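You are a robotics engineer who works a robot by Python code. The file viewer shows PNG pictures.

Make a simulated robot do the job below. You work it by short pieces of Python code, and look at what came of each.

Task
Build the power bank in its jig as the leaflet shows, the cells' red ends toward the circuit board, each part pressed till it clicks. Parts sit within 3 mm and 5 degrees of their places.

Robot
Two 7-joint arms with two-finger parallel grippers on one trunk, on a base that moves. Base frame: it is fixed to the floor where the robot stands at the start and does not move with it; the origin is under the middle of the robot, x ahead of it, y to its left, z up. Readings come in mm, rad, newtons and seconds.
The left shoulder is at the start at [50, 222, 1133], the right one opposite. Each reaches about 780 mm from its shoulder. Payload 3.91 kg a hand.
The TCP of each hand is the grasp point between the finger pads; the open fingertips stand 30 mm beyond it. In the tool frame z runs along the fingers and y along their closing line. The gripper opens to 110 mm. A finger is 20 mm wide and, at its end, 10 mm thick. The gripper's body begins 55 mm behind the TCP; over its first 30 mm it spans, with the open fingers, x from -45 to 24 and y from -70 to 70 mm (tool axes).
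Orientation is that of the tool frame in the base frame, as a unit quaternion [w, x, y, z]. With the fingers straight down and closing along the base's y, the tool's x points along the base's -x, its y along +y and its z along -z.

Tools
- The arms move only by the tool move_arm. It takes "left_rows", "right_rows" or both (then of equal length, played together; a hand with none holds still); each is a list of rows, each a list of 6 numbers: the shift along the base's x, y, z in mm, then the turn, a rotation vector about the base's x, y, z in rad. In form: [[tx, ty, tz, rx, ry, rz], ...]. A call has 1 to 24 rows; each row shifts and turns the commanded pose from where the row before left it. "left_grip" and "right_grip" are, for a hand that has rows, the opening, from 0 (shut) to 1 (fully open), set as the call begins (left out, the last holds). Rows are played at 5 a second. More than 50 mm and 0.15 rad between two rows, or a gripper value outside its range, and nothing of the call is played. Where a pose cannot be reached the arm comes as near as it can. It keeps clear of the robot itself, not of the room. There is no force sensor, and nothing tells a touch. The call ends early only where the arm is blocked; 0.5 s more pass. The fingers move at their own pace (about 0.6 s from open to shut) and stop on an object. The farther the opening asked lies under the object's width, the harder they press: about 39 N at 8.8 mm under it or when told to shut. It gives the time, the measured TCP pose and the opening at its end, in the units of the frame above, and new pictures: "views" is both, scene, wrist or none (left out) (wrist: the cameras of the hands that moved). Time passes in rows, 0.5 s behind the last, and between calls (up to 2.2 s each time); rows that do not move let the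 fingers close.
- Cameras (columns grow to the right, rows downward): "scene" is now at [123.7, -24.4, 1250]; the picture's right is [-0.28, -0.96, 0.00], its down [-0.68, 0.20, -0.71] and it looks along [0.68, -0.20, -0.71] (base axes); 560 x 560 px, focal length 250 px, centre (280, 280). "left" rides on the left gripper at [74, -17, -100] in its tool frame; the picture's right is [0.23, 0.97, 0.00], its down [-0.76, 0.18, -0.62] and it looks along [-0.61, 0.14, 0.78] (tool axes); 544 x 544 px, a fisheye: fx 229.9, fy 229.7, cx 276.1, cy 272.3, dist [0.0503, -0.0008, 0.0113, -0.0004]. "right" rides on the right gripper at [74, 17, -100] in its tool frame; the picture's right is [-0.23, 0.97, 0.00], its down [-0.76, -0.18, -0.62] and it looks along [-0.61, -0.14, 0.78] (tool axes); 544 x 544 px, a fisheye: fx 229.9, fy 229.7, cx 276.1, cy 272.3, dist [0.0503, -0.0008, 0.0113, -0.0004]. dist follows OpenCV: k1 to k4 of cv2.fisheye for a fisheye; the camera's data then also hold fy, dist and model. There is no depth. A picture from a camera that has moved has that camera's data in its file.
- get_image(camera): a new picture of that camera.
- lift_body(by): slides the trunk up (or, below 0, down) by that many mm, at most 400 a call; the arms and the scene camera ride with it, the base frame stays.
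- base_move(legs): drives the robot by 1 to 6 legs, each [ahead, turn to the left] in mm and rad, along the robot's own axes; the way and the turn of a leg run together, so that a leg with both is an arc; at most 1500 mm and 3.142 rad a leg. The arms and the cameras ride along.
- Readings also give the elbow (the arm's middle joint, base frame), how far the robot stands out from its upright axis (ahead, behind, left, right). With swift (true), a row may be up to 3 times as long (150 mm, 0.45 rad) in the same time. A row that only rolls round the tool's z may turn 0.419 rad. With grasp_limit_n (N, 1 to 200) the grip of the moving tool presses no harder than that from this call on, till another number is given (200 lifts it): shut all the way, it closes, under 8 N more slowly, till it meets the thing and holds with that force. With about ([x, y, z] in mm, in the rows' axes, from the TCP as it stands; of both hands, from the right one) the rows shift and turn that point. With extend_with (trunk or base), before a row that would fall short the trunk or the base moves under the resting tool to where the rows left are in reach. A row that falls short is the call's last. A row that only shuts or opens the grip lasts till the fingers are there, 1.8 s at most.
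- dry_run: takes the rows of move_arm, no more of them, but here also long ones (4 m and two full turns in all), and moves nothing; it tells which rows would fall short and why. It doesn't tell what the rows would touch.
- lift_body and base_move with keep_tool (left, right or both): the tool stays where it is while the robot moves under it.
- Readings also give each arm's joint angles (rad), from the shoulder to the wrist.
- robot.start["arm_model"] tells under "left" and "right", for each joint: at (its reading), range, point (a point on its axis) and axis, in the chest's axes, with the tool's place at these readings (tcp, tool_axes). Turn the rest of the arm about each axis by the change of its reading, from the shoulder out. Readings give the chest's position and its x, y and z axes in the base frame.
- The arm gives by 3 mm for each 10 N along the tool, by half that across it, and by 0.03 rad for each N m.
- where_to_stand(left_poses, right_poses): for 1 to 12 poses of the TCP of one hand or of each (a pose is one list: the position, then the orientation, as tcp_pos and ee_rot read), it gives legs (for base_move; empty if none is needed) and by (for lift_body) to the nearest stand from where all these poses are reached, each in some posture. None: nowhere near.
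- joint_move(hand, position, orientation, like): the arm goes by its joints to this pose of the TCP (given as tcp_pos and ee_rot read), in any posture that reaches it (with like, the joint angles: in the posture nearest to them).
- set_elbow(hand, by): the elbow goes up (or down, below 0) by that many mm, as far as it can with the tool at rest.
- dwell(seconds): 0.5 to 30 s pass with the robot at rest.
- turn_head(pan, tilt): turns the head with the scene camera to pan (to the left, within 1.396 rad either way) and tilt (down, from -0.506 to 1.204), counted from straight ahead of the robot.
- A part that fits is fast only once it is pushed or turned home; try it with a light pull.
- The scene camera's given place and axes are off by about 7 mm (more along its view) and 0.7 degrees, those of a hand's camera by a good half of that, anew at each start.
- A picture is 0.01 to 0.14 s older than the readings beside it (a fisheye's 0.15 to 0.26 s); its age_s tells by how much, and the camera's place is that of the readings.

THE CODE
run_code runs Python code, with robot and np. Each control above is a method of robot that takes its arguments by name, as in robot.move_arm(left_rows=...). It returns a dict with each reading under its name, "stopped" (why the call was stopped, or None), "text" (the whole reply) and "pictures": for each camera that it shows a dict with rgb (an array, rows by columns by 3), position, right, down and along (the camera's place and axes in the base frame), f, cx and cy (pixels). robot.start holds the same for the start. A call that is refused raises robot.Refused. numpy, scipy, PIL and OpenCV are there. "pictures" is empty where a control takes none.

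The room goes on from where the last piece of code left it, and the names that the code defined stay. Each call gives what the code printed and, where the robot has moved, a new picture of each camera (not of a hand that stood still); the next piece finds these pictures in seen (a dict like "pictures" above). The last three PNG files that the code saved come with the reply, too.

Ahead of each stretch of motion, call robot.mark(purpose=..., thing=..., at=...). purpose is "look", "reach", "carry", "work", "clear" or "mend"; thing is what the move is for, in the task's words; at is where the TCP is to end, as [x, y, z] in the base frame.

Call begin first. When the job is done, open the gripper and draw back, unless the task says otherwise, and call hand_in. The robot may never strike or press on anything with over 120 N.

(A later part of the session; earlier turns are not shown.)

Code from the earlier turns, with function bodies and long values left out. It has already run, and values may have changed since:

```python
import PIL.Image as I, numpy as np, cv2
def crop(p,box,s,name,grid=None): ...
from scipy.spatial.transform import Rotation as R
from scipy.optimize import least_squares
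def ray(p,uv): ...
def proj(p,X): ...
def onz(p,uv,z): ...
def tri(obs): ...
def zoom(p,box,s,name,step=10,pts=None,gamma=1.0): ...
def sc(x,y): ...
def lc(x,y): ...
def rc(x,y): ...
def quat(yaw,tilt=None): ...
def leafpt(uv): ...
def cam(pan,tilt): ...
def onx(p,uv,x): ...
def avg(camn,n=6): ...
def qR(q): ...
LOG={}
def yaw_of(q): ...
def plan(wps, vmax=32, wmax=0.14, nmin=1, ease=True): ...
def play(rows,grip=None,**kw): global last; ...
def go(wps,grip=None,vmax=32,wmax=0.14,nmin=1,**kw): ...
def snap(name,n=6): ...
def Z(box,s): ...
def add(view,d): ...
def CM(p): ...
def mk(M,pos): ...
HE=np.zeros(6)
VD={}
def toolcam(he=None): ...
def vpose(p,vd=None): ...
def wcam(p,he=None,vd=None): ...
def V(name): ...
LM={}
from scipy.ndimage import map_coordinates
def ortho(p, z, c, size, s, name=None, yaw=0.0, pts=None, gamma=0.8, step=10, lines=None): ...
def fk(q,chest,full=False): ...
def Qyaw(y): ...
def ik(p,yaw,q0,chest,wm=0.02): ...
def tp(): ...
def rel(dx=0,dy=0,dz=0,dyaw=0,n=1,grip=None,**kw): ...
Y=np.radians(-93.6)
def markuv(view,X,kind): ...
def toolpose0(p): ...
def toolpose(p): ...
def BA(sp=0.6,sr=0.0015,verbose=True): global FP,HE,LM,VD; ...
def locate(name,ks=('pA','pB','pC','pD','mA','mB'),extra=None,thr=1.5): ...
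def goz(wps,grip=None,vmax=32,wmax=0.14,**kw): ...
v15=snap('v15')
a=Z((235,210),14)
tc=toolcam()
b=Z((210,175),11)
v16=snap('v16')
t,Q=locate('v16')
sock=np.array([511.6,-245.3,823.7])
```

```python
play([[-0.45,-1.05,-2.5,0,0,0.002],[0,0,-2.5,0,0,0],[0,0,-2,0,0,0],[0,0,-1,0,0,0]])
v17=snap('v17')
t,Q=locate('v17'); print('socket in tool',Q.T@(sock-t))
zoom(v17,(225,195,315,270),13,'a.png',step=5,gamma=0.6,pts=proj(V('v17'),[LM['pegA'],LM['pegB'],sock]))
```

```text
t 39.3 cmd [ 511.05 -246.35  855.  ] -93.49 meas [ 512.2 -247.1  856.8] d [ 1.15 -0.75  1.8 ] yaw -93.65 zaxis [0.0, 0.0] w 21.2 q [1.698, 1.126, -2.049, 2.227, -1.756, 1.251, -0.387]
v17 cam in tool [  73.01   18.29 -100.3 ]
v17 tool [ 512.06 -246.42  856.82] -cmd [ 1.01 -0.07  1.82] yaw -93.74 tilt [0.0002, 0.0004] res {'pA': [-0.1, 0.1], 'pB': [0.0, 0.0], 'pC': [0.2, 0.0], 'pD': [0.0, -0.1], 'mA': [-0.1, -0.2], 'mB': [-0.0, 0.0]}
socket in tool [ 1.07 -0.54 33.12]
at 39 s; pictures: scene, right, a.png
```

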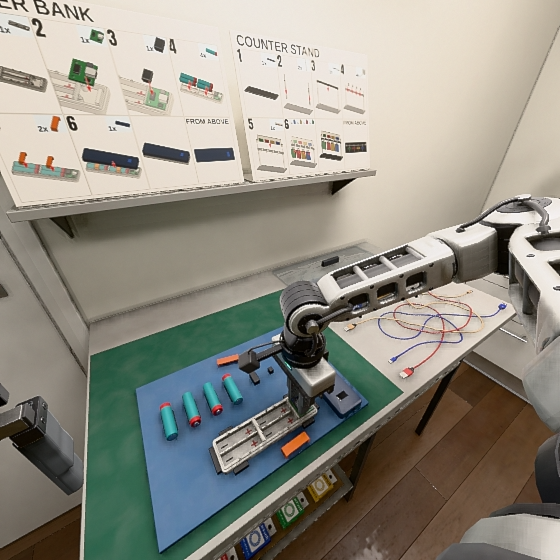

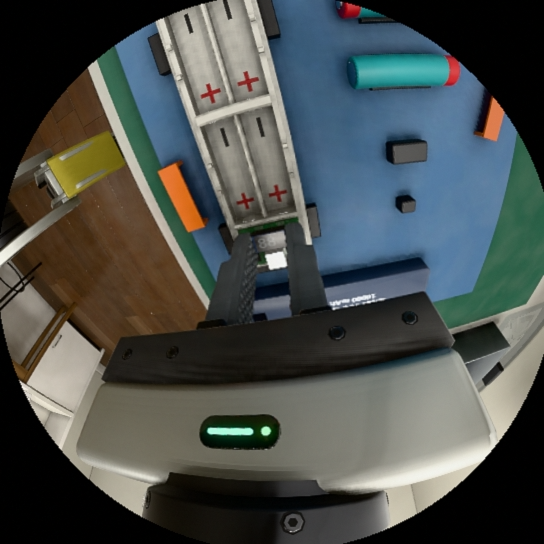

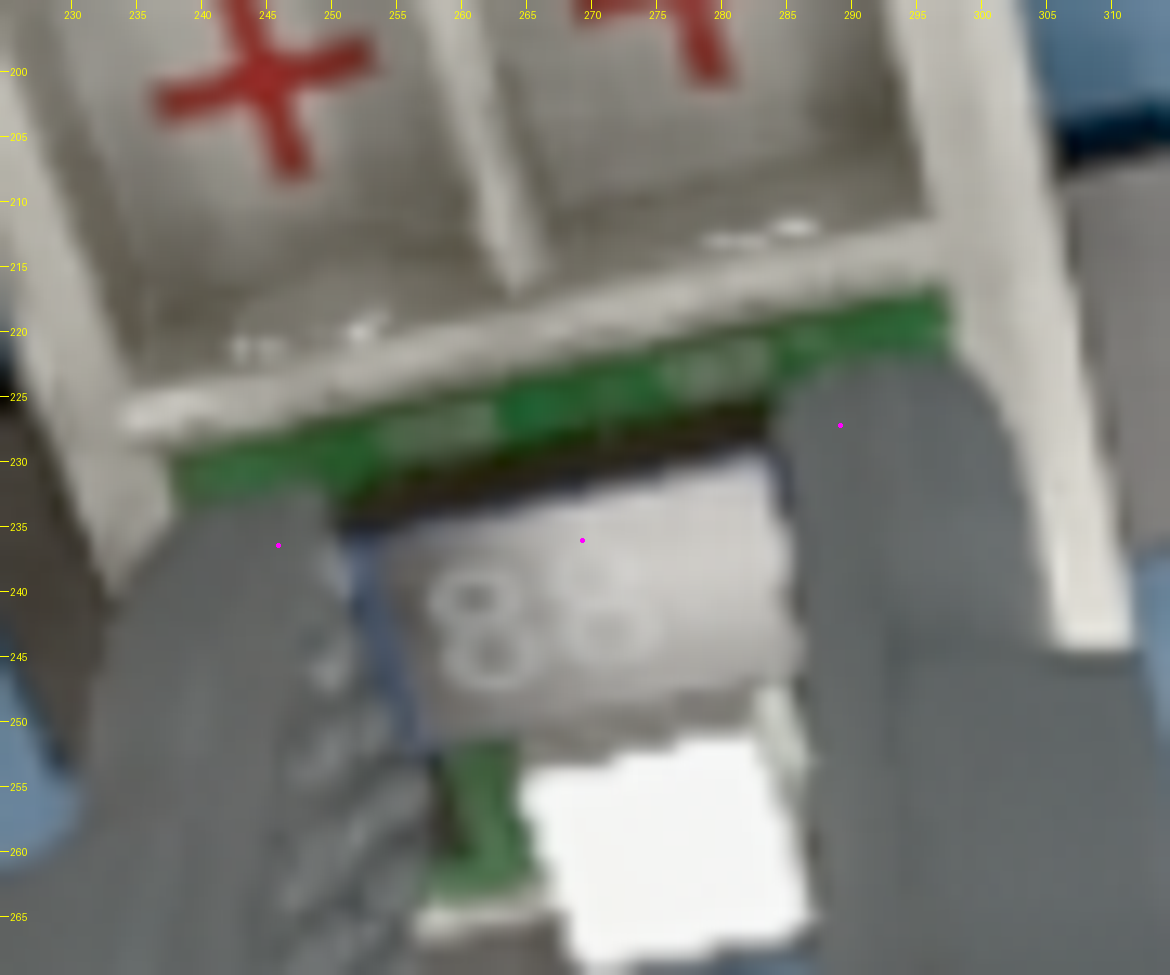

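```python
robot.mark(purpose="work",thing="display module",at=[511.1,-246.2,855])
rel(0,0.2,-4.5,n=3)
v18=snap('v18')
t,Q=locate('v18'); print('socket in tool',Q.T@(sock-t))
zoom(v18,(225,195,315,270),13,'a.png',step=5,gamma=0.6,pts=proj(V('v18'),[LM['pegA'],LM['pegB'],sock]))
```

```text
t 40.1 cmd [ 511.05 -246.15  850.5 ] -93.49 meas [ 510.7 -246.8  856.8] d [-0.35 -0.65  6.3 ] yaw -93.65 zaxis [-0.0001, -0.0028] w 21.2 q [1.693, 1.122, -2.049, 2.225, -1.759, 1.251, -0.386]
v18 cam in tool [ 73.12  18.08 -99.91]
v18 tool [ 511.81 -246.33  856.13] -cmd [ 0.76 -0.18  5.63] yaw -93.74 tilt [0.0015, -0.0035] res {'pA': [-0.1, 0.1], 'pB': [0.0, 0.0], 'pC': [0.2, 0.1], 'pD': [0.1, -0.1], 'mA': [-0.0, -0.2], 'mB': [-0.1, 0.0]}
socket in tool [ 1.12 -0.34 32.43]
at 40 s; pictures: scene, a.png
```

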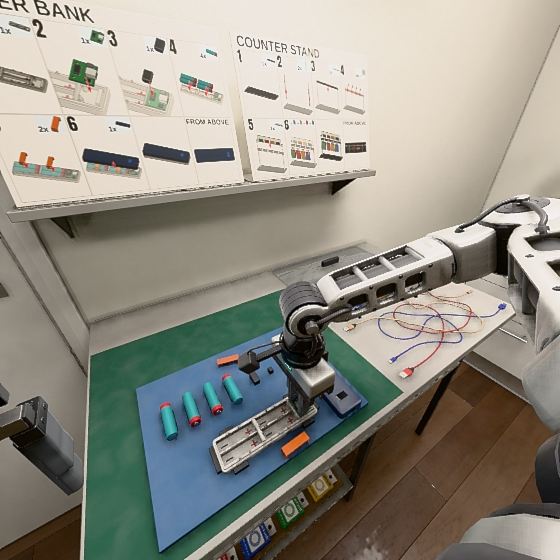

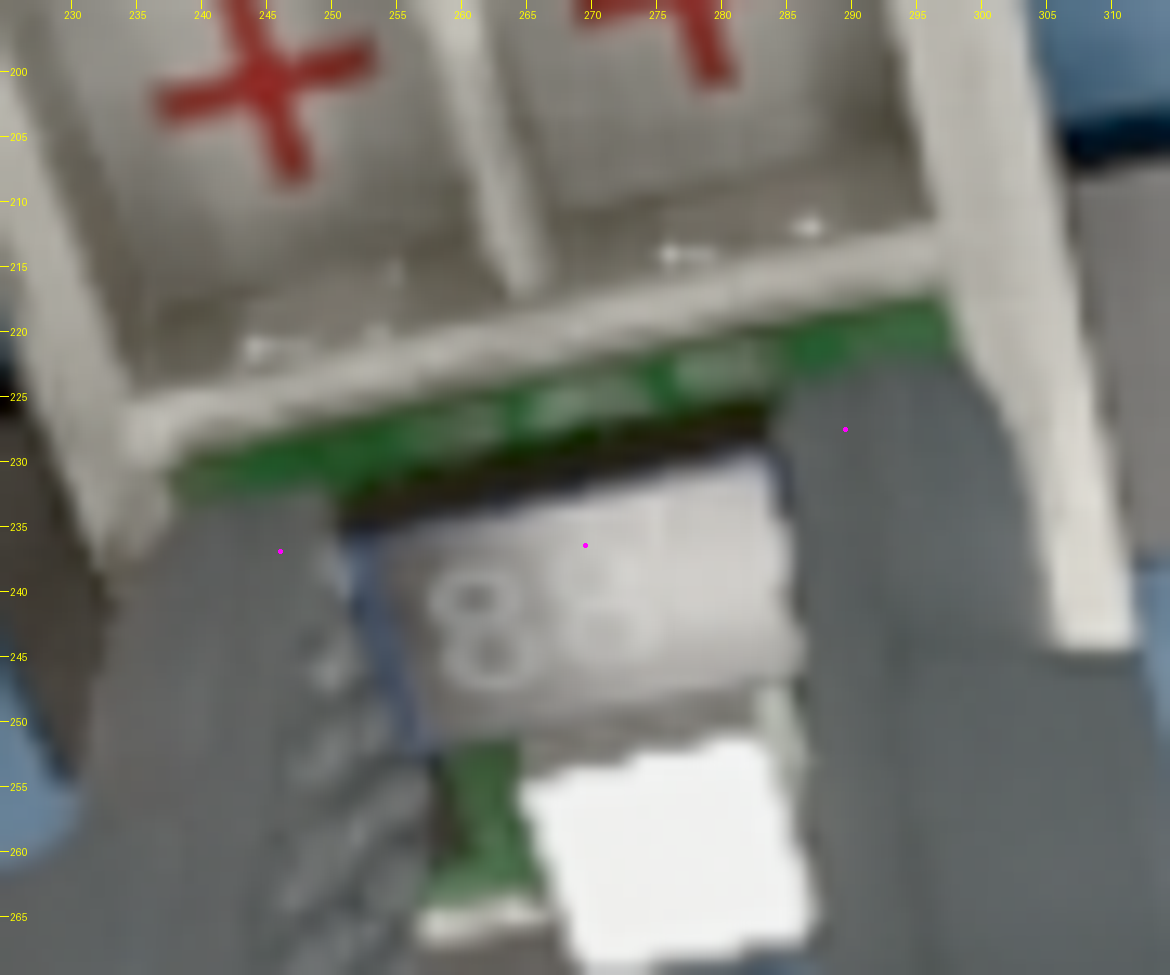

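```python
rel(0,0.3,-2.5,n=2)
v19=snap('v19')
t,Q=locate('v19'); print('socket in tool',Q.T@(sock-t))
play([[0,0,4,0,0,0],[0,0,4,0,0,0],[0,0,2.3,0,0,0],[0,0,0,0,0,0]])
v20=snap('v20')
t,Q=locate('v20'); print('socket in tool',Q.T@(sock-t))
zoom(v19,(225,195,315,270),13,'a.png',step=5,gamma=0.6,pts=proj(V('v19'),[LM['pegA'],LM['pegB'],sock]))
zoom(v20,(225,195,315,270),13,'b.png',step=5,gamma=0.6,pts=proj(V('v20'),[LM['pegA'],LM['pegB'],sock]))
```

```text
t 40.7 cmd [ 511.05 -245.85  848.  ] -93.49 meas [ 510.7 -246.6  856.8] d [-0.35 -0.75  8.8 ] yaw -93.65 zaxis [0.0013, -0.0043] w 21.2 q [1.693, 1.121, -2.047, 2.224, -1.759, 1.253, -0.384]
v19 cam in tool [ 73.18  18.21 -99.78]
v19 tool [ 511.83 -246.25  856.21] -cmd [ 0.78 -0.4   8.21] yaw -93.73 tilt [0.0021, -0.0051] res {'pA': [-0.1, 0.1], 'pB': [0.0, 0.0], 'pC': [0.2, -0.0], 'pD': [0.0, 0.0], 'mA': [-0.0, -0.2], 'mB': [-0.1, -0.0]}
socket in tool [ 1.09 -0.37 32.5 ]
t 41.7 cmd [ 511.05 -245.85  858.3 ] -93.49 meas [ 508.7 -246.3  858.2] d [-2.35 -0.45 -0.1 ] yaw -93.65 zaxis [-0.0028, 0.0001] w 21.2 q [1.698, 1.129, -2.04, 2.234, -1.751, 1.258, -0.387]
v20 cam in tool [  72.14   20.16 -102.86]
v20 tool [ 511.26 -246.1   857.42] -cmd [ 0.21 -0.25 -0.88] yaw -93.75 tilt [-0.0011, -0.0001] res {'pA': [0.0, -0.1], 'pB': [0.1, 0.0], 'pC': [0.1, 0.2], 'pD': [-0.0, -0.1], 'mA': [-0.0, -0.3], 'mB': [-0.0, 0.1]}
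socket in tool [ 0.83  0.33 33.72]
at 42 s; pictures: scene, a.png, b.png
```

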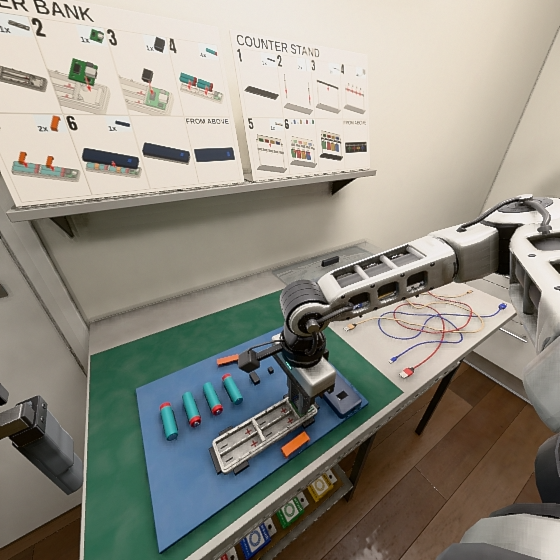

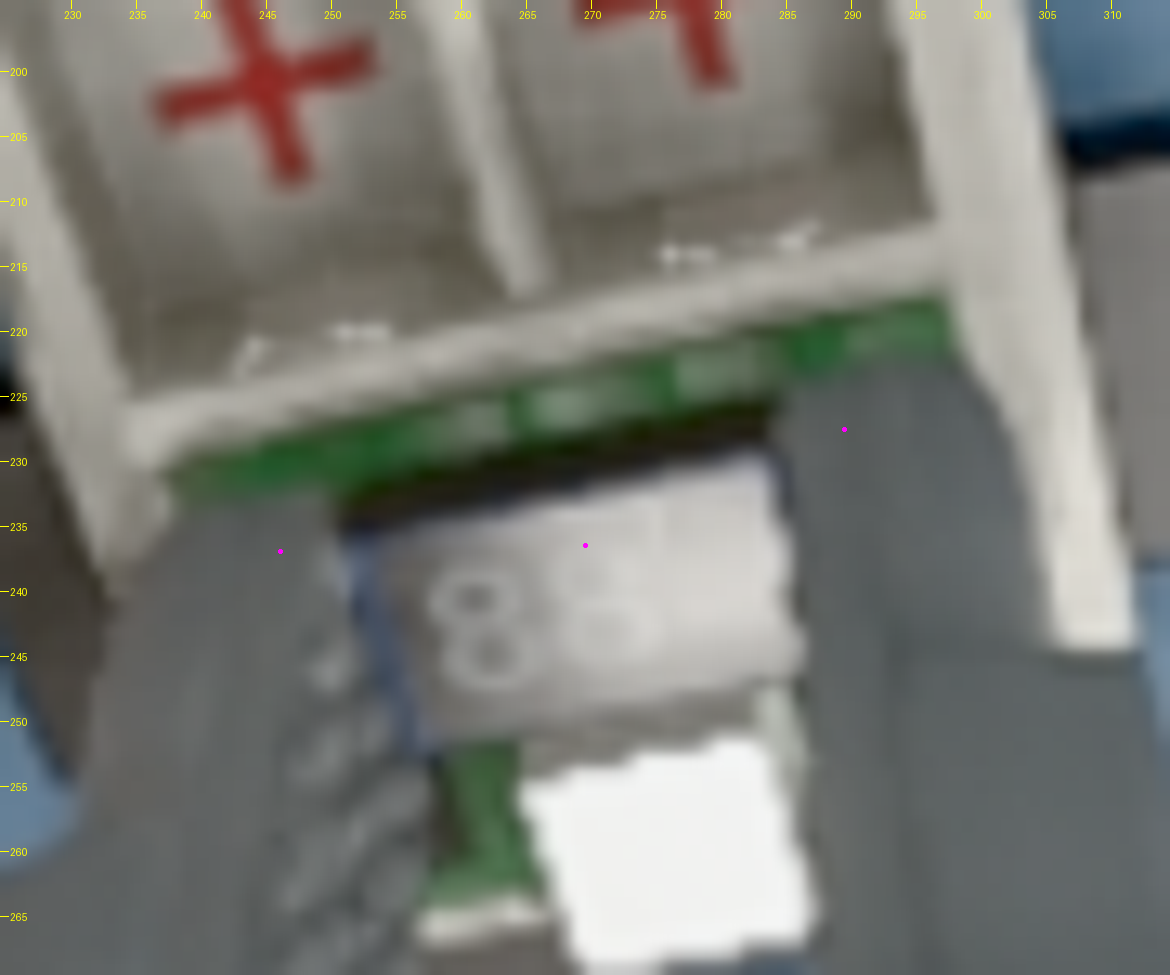

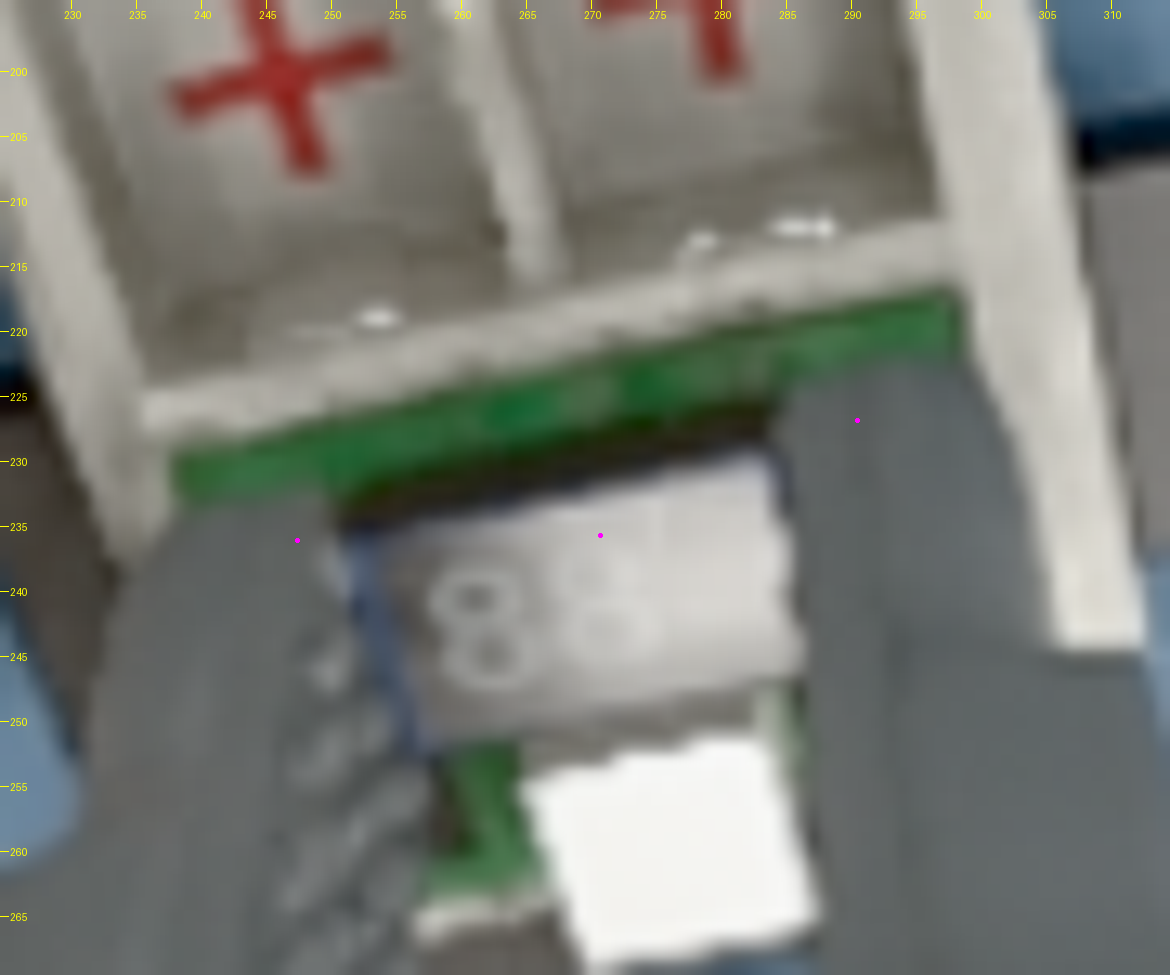

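```python
def flow(pa,pb,c,r=6):
    A=np.array(pa['rgb'],float).mean(-1);B=np.array(pb['rgb'],float).mean(-1)
    vv,uu=np.mgrid[c[1]-r:c[1]+r+1,c[0]-r:c[0]+r+1]; a=A[vv,uu].ravel(); a=(a-a.mean())/a.std()
    def res(d):
        b=map_coordinates(B,[vv.ravel()+d[1],uu.ravel()+d[0]],order=3,prefilter=True); return (b-b.mean())/b.std()-a
    best=min(([x,y] for x in range(-3,4) for y in range(-3,4)),key=lambda d:(res(d)**2).sum())
    return least_squares(res,np.array(best,float)+0.01,diff_step=None).x.round(2)
for a_,b_,pts in (('v19','v20',dict(plusA=(245,201),plusB=(278,193),plusC=(210,93),jigR=(314,205),jigFar=(277,37),usb=(266,255),usb2=(284,254),sm=(405,204),clip=(200,228),lid=(425,262))),
                  ('v11','v12',dict(plusA=(242,195),plusB=(276,187),plusC=(206,82),jigR=(314,200),jigFar=(279,24),usb=(264,252),sm=(411,200),clip=(195,222),lid=(430,260)))):
    print(a_,b_,{k:flow(LOG[a_],LOG[b_],c).tolist() for k,c in pts.items()})
    cam=V(a_)
    for k in ('pA','pB','pC','j2','j6','sm'): print('   1mm up ->',k,(proj(cam,LM[k]-[0,0,1])-proj(cam,LM[k]))[0],end='')
    print()
for v in ('v9','v10','v11','v12','v13','v16','v17','v18','v19','v20'): print(v,'fk',fk(LOG[v]['joints'],np.array([180.5,-0.4,1134.2]))[0],'cmd',LOG[v]['cmd'],'vis',vpose(LOG[v],VD[v])[0],LOG[v]['chest'])
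```

```text
v19 v20 {'plusA': [1.25, -0.55], 'plusB': [1.06, -0.43], 'plusC': [2.19, 0.18], 'jigR': [0.95, -0.3], 'jigFar': [1.58, 1.56], 'usb': [0.19, -0.29], 'usb2': [-0.19, -0.2], 'sm': [0.17, -0.21], 'clip': [1.8, -0.85], 'lid': [0.43, -0.18]}
   1mm up -> pA [ 0.16 -0.54]   1mm up -> pB [-0.02 -0.5 ]   1mm up -> pC [0.43 0.11]   1mm up -> j2 [-0.24 -0.57]   1mm up -> j6 [-0.05  0.56]   1mm up -> sm [-0.66 -0.57]
v11 v12 {'plusA': [-0.8, -0.41], 'plusB': [-0.96, -0.81], 'plusC': [-0.71, -0.17], 'jigR': [-1.35, -1.5], 'jigFar': [-1.49, 0.25], 'usb': [0.07, 0.22], 'sm': [-1.86, -1.5], 'clip': [-0.36, -1.58], 'lid': [-0.77, -0.76]}
   1mm up -> pA [ 0.2  -0.52]   1mm up -> pB [-0.01 -0.48]   1mm up -> pC [0.49 0.2 ]   1mm up -> j2 [-0.25 -0.56]   1mm up -> j6 [-0.03  0.69]   1mm up -> sm [-0.71 -0.57]
v9 fk [ 510.06 -254.76  858.35] cmd [ 511.05 -254.05  856.  ] vis [ 511.18 -254.03  856.83] [180.0, 0.2, 1131.6]
v10 fk [ 510.53 -253.16  852.56] cmd [ 510.87 -252.9   849.7 ] vis [ 510.89 -252.9   851.89] [180.0, 0.3, 1131.7]
v11 fk [ 511.42 -253.35  851.68] cmd [ 510.87 -252.9   845.7 ] vis [ 511.26 -252.69  850.27] [180.2, -0.4, 1132.9]
v12 fk [ 511.45 -253.66  854.44] cmd [ 510.87 -252.9   851.9 ] vis [ 511.83 -252.97  850.91] [181.8, 0.4, 1132.6]
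v13 fk [ 509.73 -253.63  875.31] cmd [ 510.87 -252.9   872.5 ] vis [ 511.47 -253.53  871.84] [181.9, 0.4, 1132.6]
v16 fk [ 511.88 -245.84  866.44] cmd [ 511.5 -245.3  863. ] vis [ 512.51 -244.86  863.39] [181.8, 0.4, 1132.1]
v17 fk [ 511.79 -247.5   859.38] cmd [ 511.05 -246.35  855.  ] vis [ 512.06 -246.42  856.82] [181.7, 0.4, 1132.1]
v18 fk [ 511.55 -247.18  857.9 ] cmd [ 511.05 -246.15  850.5 ] vis [ 511.81 -246.33  856.13] [180.3, 0.1, 1132.0]
v19 fk [ 512.18 -247.23  858.35] cmd [ 511.05 -245.85  848.  ] vis [ 511.83 -246.25  856.21] [179.9, 0.1, 1131.9]
v20 fk [ 510.62 -246.37  861.86] cmd [ 511.05 -245.85  858.3 ] vis [ 511.26 -246.1   857.42] [180.5, -0.6, 1131.1]
at 42 s; pictures: none, as the robot has not moved
```

```python
play([[0,0,1.3,0,0,0],[0,0,1.3,0,0,0],[0,0,0,0,0,0]])
v21=snap('v21')
t,Q=locate('v21'); print('socket in tool',Q.T@(sock-t))
pts=dict(plusA=(246,200),plusB=(279,193),plusC=(212,93),jigR=(315,205),jigFar=(278,38),usb=(266,255),usb2=(284,254),sm=(405,204),clip=(201,227),lid=(425,262))
print({k:flow(v20,v21,c).tolist() for k,c in pts.items()})
zoom(v21,(225,195,315,270),13,'b.png',step=5,gamma=0.6,pts=proj(V('v21'),[LM['pegA'],LM['pegB'],sock]))
```

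```text
t 42.3 cmd [ 511.05 -245.85  860.9 ] -93.49 meas [ 511.3 -245.7  861.3] d [0.25 0.15 0.4 ] yaw -93.65 zaxis [-0.0029, -0.0027] w 21.2 q [1.702, 1.127, -2.037, 2.234, -1.744, 1.265, -0.386]
v21 cam in tool [  71.39   17.7  -101.06]
v21 tool [ 511.48 -245.88  860.66] -cmd [ 0.43 -0.03 -0.24] yaw -93.74 tilt [-0.002, -0.0023] res {'pA': [-0.0, -0.0], 'pB': [0.1, -0.1], 'pC': [0.0, 0.0], 'pD': [0.0, -0.0], 'mA': [-0.1, -0.0], 'mB': [-0.0, 0.3]}
socket in tool [ 0.68  0.15 36.96]
{'plusA': [0.45, -1.43], 'plusB': [-0.25, -1.25], 'plusC': [1.12, 0.76], 'jigR': [-0.95, -1.59], 'jigFar': [-0.62, 2.12], 'usb': [-0.02, 0.12], 'usb2': [-0.03, 0.0], 'sm': [-2.21, -1.74], 'clip': [1.32, -1.78], 'lid': [-2.04, -2.22]}
at 42 s; pictures: scene, b.png
```

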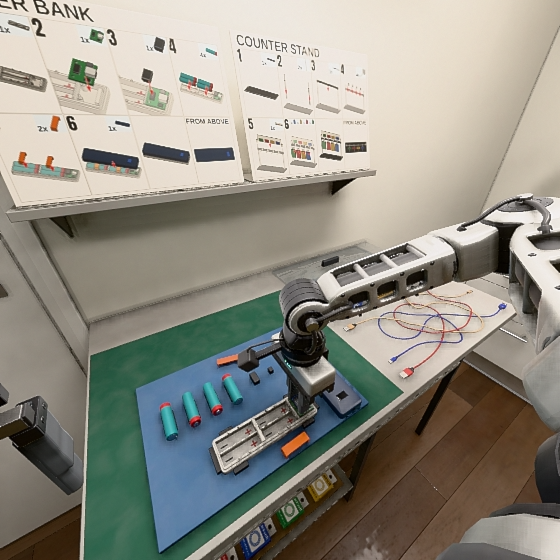

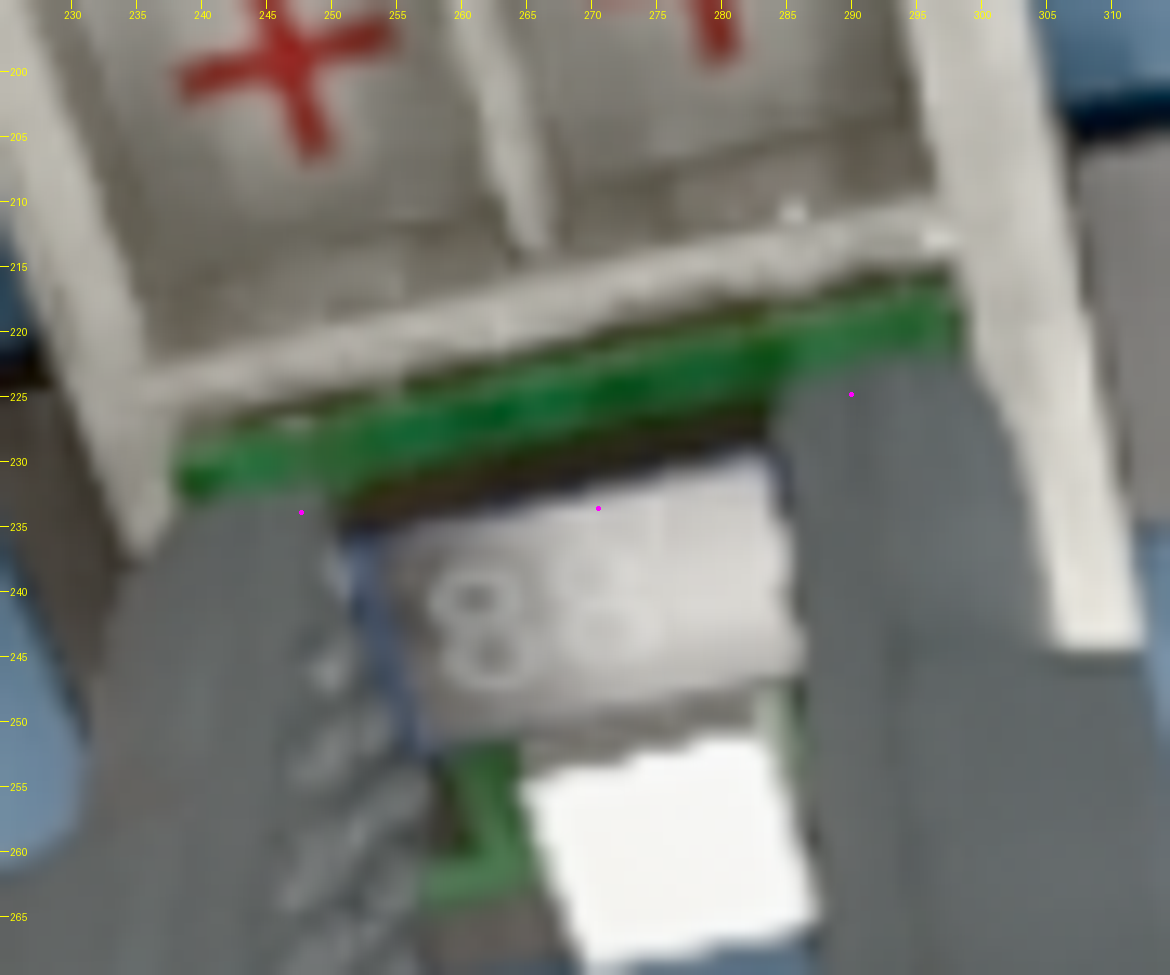

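```python
TY=np.radians(-3.7); TC=np.array([511.45,-241.35])
def multi(views,z,c,size,s,name,yaw=TY,gamma=0.9,step=5):
    ims=[ortho(V(v),z,c,size,s,'t.png',yaw=yaw,gamma=gamma,step=step) for v in views]
    W=sum(i.width for i in ims); im=I.new('RGB',(W,ims[0].height)); x=0
    for i in ims: im.paste(i,(x,0)); x+=i.width
    im.save(name)
import os
multi(['v2','v3','v5'],819.8,TC+np.array([-0.8,-12]),(60,46),11,'a.png')
multi(['v13','v16','v8'],819.8,TC+np.array([-0.8,-12]),(60,46),11,'b.png')
os.remove('t.png')
```

```text
at 42 s; pictures: a.png, b.png
```

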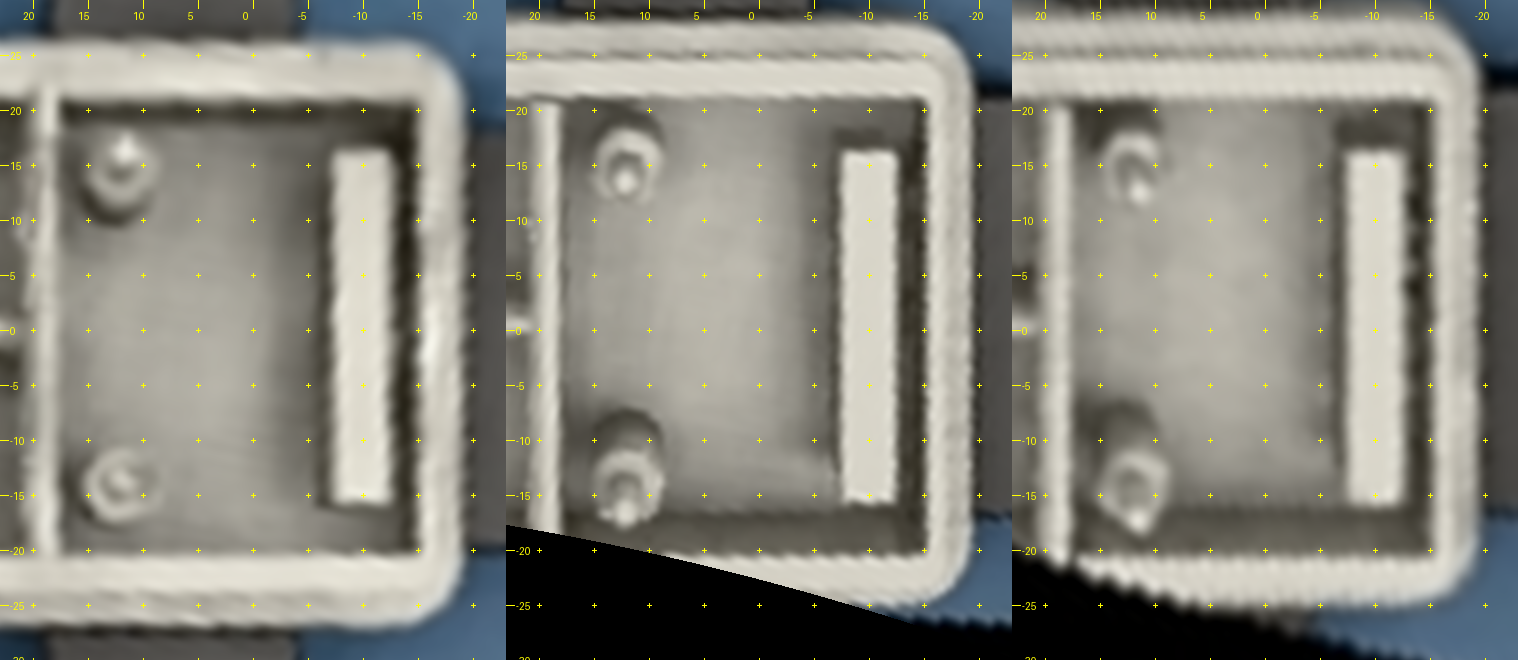

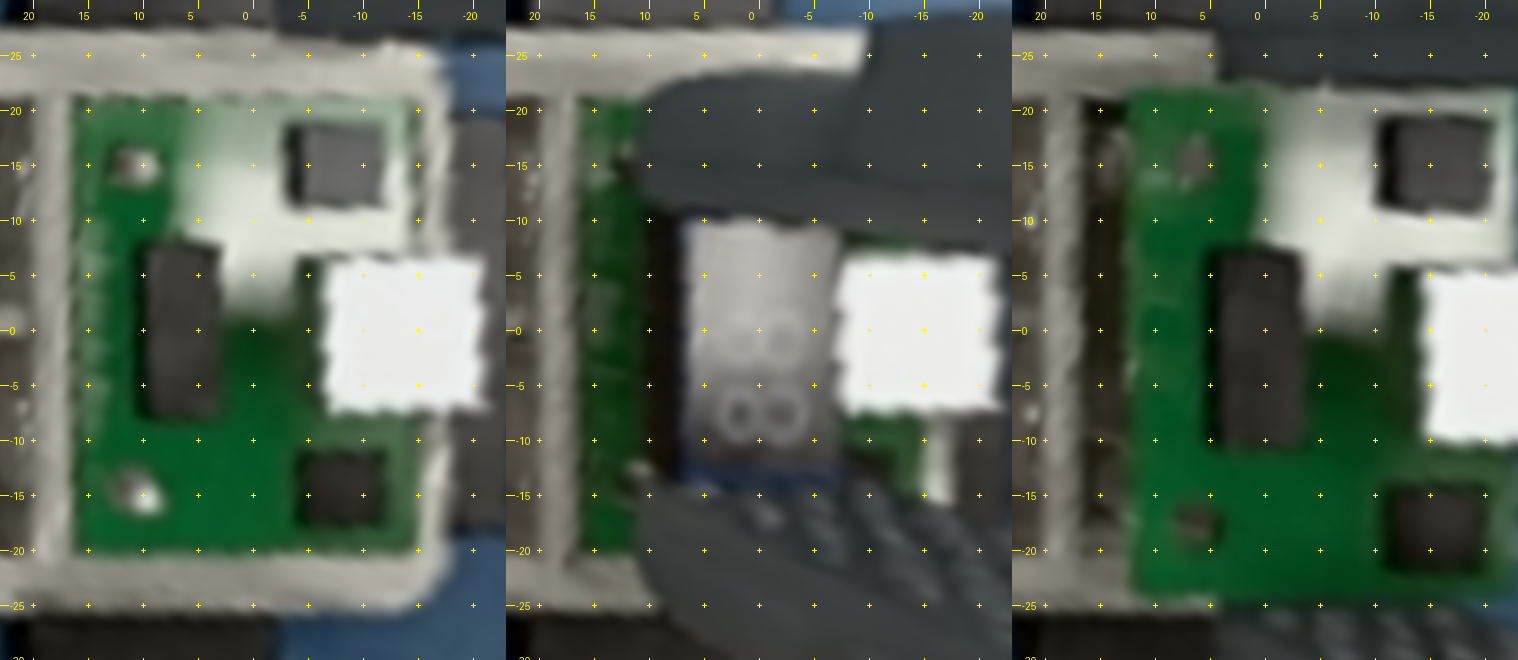

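```python
robot.mark(purpose="mend",thing="circuit board",at=[511.4,-246,856])
play([[0,0,4,0,0,0],[0,0,4,0,0,0],[0,0,-3,0,0,0],[0,0,-3,0,0,0],[0,0,0,0,0,0]])
v22=snap('v22')
t,Q=locate('v22'); print('socket in tool',Q.T@(sock-t))
pts=dict(usb=(266,255),usb2=(284,254),disp=(262,243))
print({k:flow(v21,v22,c).tolist() for k,c in pts.items()})
zoom(v22,(225,195,315,270),13,'b.png',step=5,gamma=0.6,pts=proj(V('v22'),[LM['pegA'],LM['pegB'],sock]))
```

```text
t 43.5 cmd [ 511.05 -245.85  862.9 ] -93.49 meas [ 510.5 -246.6  863.2] d [-0.55 -0.75  0.3 ] yaw -93.65 zaxis [0.0, 0.0] w 21.2 q [1.703, 1.131, -2.03, 2.236, -1.74, 1.271, -0.389]
v22 cam in tool [  73.19   19.58 -101.1 ]
v22 tool [ 511.87 -245.89  863.95] -cmd [ 0.82 -0.04  1.05] yaw -93.74 tilt [0.0003, 0.0008] res {'pA': [-0.0, 0.1], 'pB': [0.0, -0.0], 'pC': [0.0, 0.0], 'pD': [0.0, -0.1], 'mA': [-0.0, -0.1], 'mB': [0.0, 0.1]}
socket in tool [ 0.54 -0.32 40.25]
{'usb': [-0.02, -0.11], 'usb2': [0.06, -0.03], 'disp': [-0.0, 0.02]}
at 44 s; pictures: scene, b.png
```

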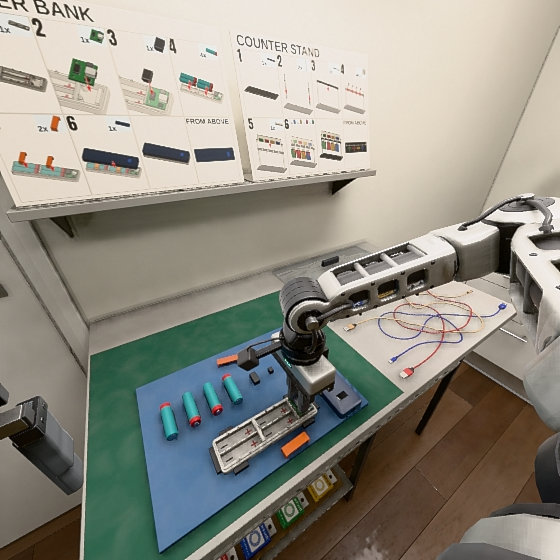

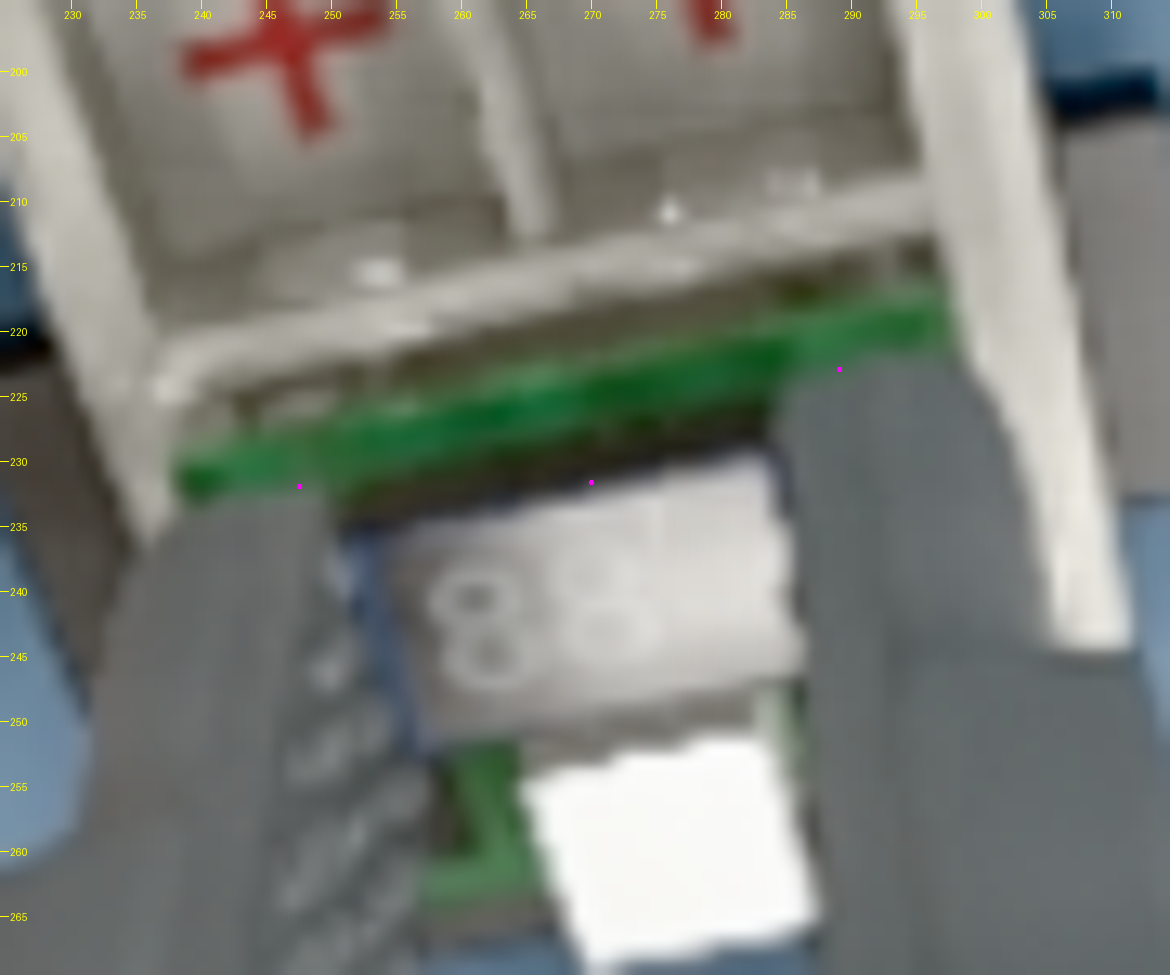

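```python
def stage(name,rows,ref=None,ks=('pA','pB','pC','pD','mA','mB'),**kw):
    play(rows,**kw); p=snap(name,4); t,Q=locate(name,ks)
    if ref is not None: print('   socket in tool',Q.T@(ref-t))
    return p
stage('v23',[[-0.3,-0.4,-1.5,0,0,0],[0,0,-2,0,0,0],[0,0,-2,0,0,0]],sock)
stage('v24',[[0,0,-1.5,0,0,0],[0,0,0,0,0,0]],sock)
stage('v25',[[0,0,-1.5,0,0,0],[0,0,0,0,0,0]],sock)
stage('v26',[[0,0,-2,0,0,0],[0,0,0,0,0,0]],sock)
zoom(LOG['v26'],(225,195,315,270),13,'b.png',step=5,gamma=0.6)
```

```text
t 44.4 cmd [ 510.75 -246.25  857.4 ] -93.49 meas [ 511.5 -247.1  857.2] d [ 0.75 -0.85 -0.2 ] yaw -93.65 zaxis [0.0, 0.0] w 21.2 q [1.688, 1.127, -2.035, 2.231, -1.756, 1.258, -0.386]
v23 cam in tool [  73.33   16.97 -100.1 ]
v23 tool [ 511.76 -246.08  858.51] -cmd [1.01 0.17 1.11] yaw -93.75 tilt [-0.0001, -0.0002] res {'pA': [-0.1, 0.1], 'pB': [-0.0, 0.1], 'pC': [0.2, -0.0], 'pD': [0.1, -0.1], 'mA': [-0.1, -0.1], 'mB': [0.0, 0.0]}
   socket in tool [ 0.77 -0.2  34.81]
t 44.9 cmd [ 510.75 -246.25  855.9 ] -93.49 meas [ 510.8 -245.9  857.2] d [0.05 0.35 1.3 ] yaw -93.65 zaxis [0.0, 0.0] w 21.2 q [1.686, 1.126, -2.037, 2.229, -1.758, 1.257, -0.386]
v24 cam in tool [  72.45   18.93 -100.  ]
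v24 tool [ 511.69 -246.05  857.31] -cmd [0.94 0.2  1.41] yaw -93.75 tilt [0.0003, -0.0004] res {'pA': [-0.0, 0.1], 'pB': [0.0, 0.1], 'pC': [0.1, 0.2], 'pD': [0.1, -0.1], 'mA': [-0.1, -0.3], 'mB': [-0.0, 0.0]}
   socket in tool [ 0.76 -0.14 33.61]
t 45.4 cmd [ 510.75 -246.25  854.4 ] -93.49 meas [ 510.3 -245.8  857. ] d [-0.45  0.45  2.6 ] yaw -93.73 zaxis [0.0042, -0.0016] w 21.2 q [1.684, 1.127, -2.037, 2.232, -1.765, 1.257, -0.382]
v25 cam in tool [ 70.93  18.95 -99.91]
v25 tool [ 511.52 -245.95  856.53] -cmd [0.77 0.3  2.13] yaw -93.79 tilt [0.0041, -0.0022] res {'pA': [-0.1, 0.1], 'pB': [-0.0, 0.0], 'pC': [0.1, 0.1], 'pD': [0.1, -0.1], 'mA': [-0.1, -0.2], 'mB': [-0.0, 0.1]}
   socket in tool [ 0.72 -0.1  32.83]
t 45.9 cmd [ 510.75 -246.25  852.4 ] -93.49 meas [ 510.3 -245.7  856.7] d [-0.45  0.55  4.3 ] yaw -93.56 zaxis [0.0041, -0.0044] w 21.3 q [1.682, 1.124, -2.037, 2.229, -1.763, 1.257, -0.382]
v26 cam in tool [ 72.01  19.37 -99.81]
v26 tool [ 511.19 -245.85  856.11] -cmd [0.44 0.4  3.71] yaw -93.68 tilt [0.0037, -0.0044] res {'pA': [-0.1, 0.1], 'pB': [-0.1, 0.0], 'pC': [0.1, 0.1], 'pD': [0.1, -0.1], 'mA': [-0.0, -0.4], 'mB': [0.0, 0.2]}
   socket in tool [ 0.71  0.24 32.41]
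at 46 s; pictures: scene, right, b.png
```

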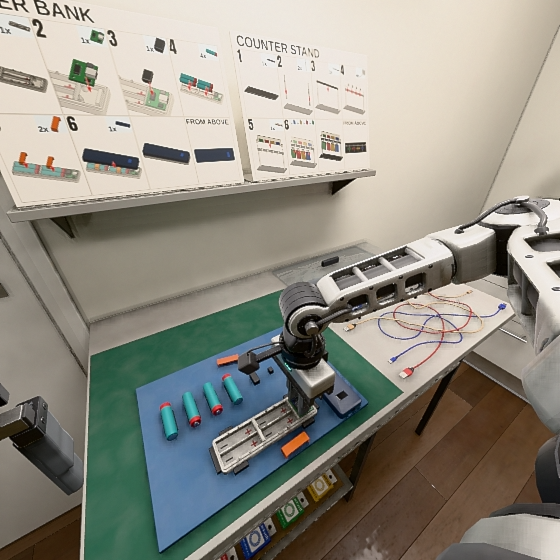

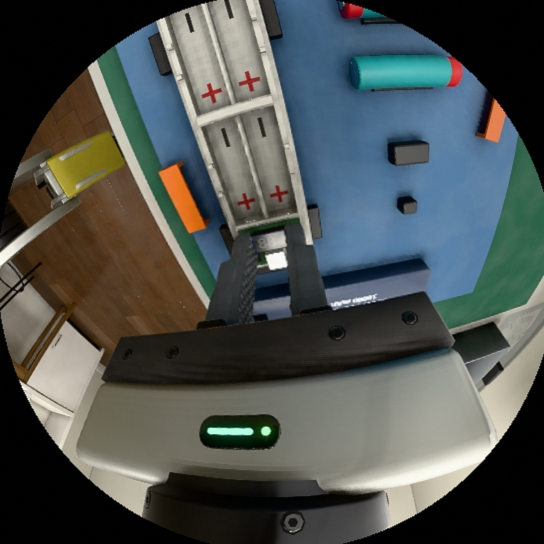

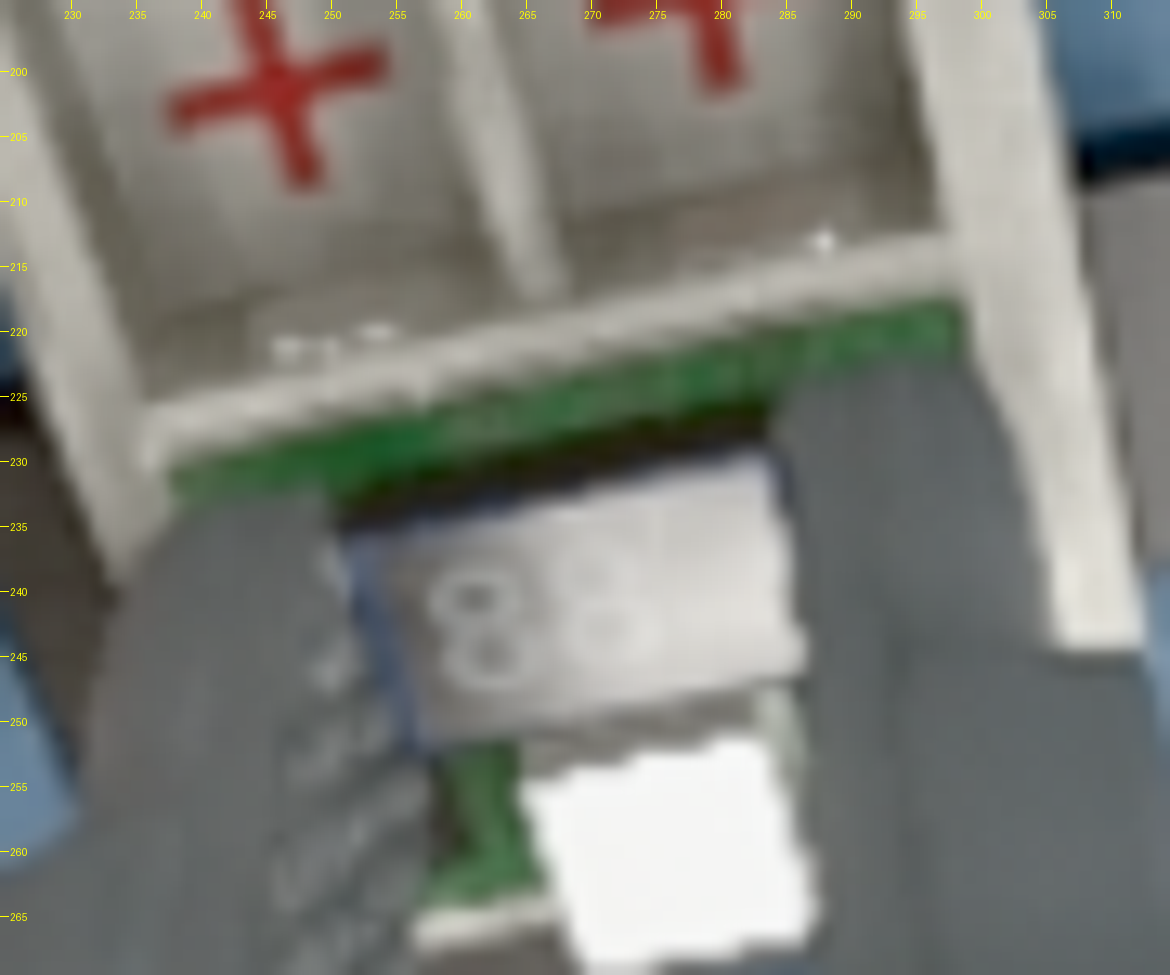

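```python
def relmotion(pa,pb,Xs,r=6,srch=5):
    # rigid motion of the camera relative to a set of 3D points, from patch flow
    ca=wcam(pa,HE,VD.get([k for k,v in LOG.items() if v is pa][0])); uv=proj(ca,Xs); fl=[]
    A=np.array(pa['rgb'],float).mean(-1); B=np.array(pb['rgb'],float).mean(-1)
    from scipy.ndimage import spline_filter
    Bs=spline_filter(B,3)
    for c in np.round(uv).astype(int):
        vv,uu=np.mgrid[c[1]-r:c[1]+r+1,c[0]-r:c[0]+r+1]; a=A[vv,uu].ravel(); a=(a-a.mean())/a.std()
        def res(d):
            b=map_coordinates(Bs,[vv.ravel()+d[1],uu.ravel()+d[0]],order=3,prefilter=False); return (b-b.mean())/b.std()-a
        best=min(([x,y] for x in range(-srch,srch+1) for y in range(-srch,srch+1)),key=lambda d:(res(d)**2).sum())
        fl.append(least_squares(res,np.array(best,float)+0.01).x)
    fl=np.array(fl); t,Q=vpose(pa,VD.get([k for k,v in LOG.items() if v is pa][0])); c0=t+Q[:,2]*35
    def res(x): return np.r_[(proj(ca,(Xs-c0)@R.from_rotvec(x[3:]).as_matrix().T+c0+x[:3])-uv-fl).ravel()/0.15,x[3:]/0.02]
    s=least_squares(res,np.zeros(6),loss='soft_l1',x_scale='jac')
    return -s.x[:3],-np.degrees(s.x[3:]),np.abs(res(s.x)[:-3]).mean()*0.15
TRAY=np.array([LM[k] for k in ('pA','pB','pC','pD','mA','mB')])
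STAT=np.array([LM['j2'],LM['j6'],LM['j5'],LM['sm'],LM['bg']+[13,0,0],LM['bg']-[13,0,0],[473,-179,817],[460,-224,817]])
stage('v27',[[0,0,-2,0,0,0],[0,0,-2,0,0,0],[0,0,0,0,0,0],[0,0,0,0,0,0]],sock)
stage('v28',[[0,0,4,0,0,0],[0,0,4,0,0,0],[0,0,2.4,0,0,0],[0,0,0,0,0,0]],sock)
for a_,b_ in (('v11','v12'),('v19','v20'),('v20','v21'),('v26','v27'),('v27','v28')):
    print(a_,b_,'hand vs tray',*relmotion(LOG[a_],LOG[b_],TRAY),'| vs static',*relmotion(LOG[a_],LOG[b_],STAT))
print({k:flow(LOG['v27'],LOG['v28'],c).tolist() for k,c in pts.items()})
zoom(LOG['v28'],(225,195,315,270),13,'b.png',step=5,gamma=0.6)
```

```text
t 46.8 cmd [ 510.75 -246.25  848.4 ] -93.49 meas [ 511.4 -246.7  856.7] d [ 0.65 -0.45  8.3 ] yaw -93.56 zaxis [0.0055, -0.0058] w 21.3 q [1.681, 1.122, -2.035, 2.229, -1.766, 1.258, -0.38]
v27 cam in tool [  73.3    18.33 -100.4 ]
v27 tool [ 511.13 -245.8   855.91] -cmd [0.38 0.45 7.51] yaw -93.68 tilt [0.0049, -0.0062] res {'pA': [-0.0, 0.0], 'pB': [-0.1, 0.0], 'pC': [0.1, 0.2], 'pD': [0.1, -0.1], 'mA': [-0.1, -0.4], 'mB': [-0.0, 0.1]}
   socket in tool [ 0.72  0.26 32.21]
t 47.8 cmd [ 510.75 -246.25  858.8 ] -93.49 meas [ 510.1 -245.8  858.3] d [-0.65  0.45 -0.5 ] yaw -93.89 zaxis [-0.0015, -0.0014] w 20.9 q [1.686, 1.129, -2.028, 2.234, -1.754, 1.265, -0.382]
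v28 cam in tool [  72.06   18.21 -100.63]
v28 tool [ 510.9  -245.85  856.7 ] -cmd [ 0.15  0.4  -2.1 ] yaw -93.78 tilt [-0.0006, -0.0015] res {'pA': [0.2, -0.1], 'pB': [0.1, -0.2], 'pC': [-0.1, 0.4], 'pD': [-0.1, -0.1], 'mA': [-0.1, -0.3], 'mB': [0.0, 0.3]}
   socket in tool [ 0.65  0.68 33.  ]
v11 v12 hand vs tray [ 0.18 -0.63 -0.54] [ 1.02 -1.65 -0.11] 0.07855264973861124 | vs static [ 0.59 -0.61  1.69] [-0.06  0.05  0.01] 0.1326113306348703
v19 v20 hand vs tray [-0.24  1.23  3.52] [-2.72 -0.07  0.59] 0.3004421665988813 | vs static [-0.77  0.59  1.51] [ 0.2   0.19 -0.02] 0.031866554759257856
v20 v21 hand vs tray [0.12 0.1  3.1 ] [ 0.17  0.17 -0.08] 0.07137000653432968 | vs static [0.19 0.12 3.32] [ 0.    0.02 -0.02] 0.06368309942449848
v26 v27 hand vs tray [ 0.03  0.04 -0.03] [-0.3   0.07  0.02] 0.040749307149079754 | vs static [ 0.06  0.01 -0.25] [-0.14 -0.14  0.03] 0.03078749800408449
v27 v28 hand vs tray [-0.23 -0.17 -0.01] [1.07 0.03 0.11] 0.3204295631981675 | vs static [-0.96  0.05  1.09] [ 0.17  0.22 -0.13] 0.054044851536563444
{'usb': [0.04, -0.03], 'usb2': [-0.11, 0.04], 'disp': [0.01, 0.02]}
at 48 s; pictures: scene, b.png
```

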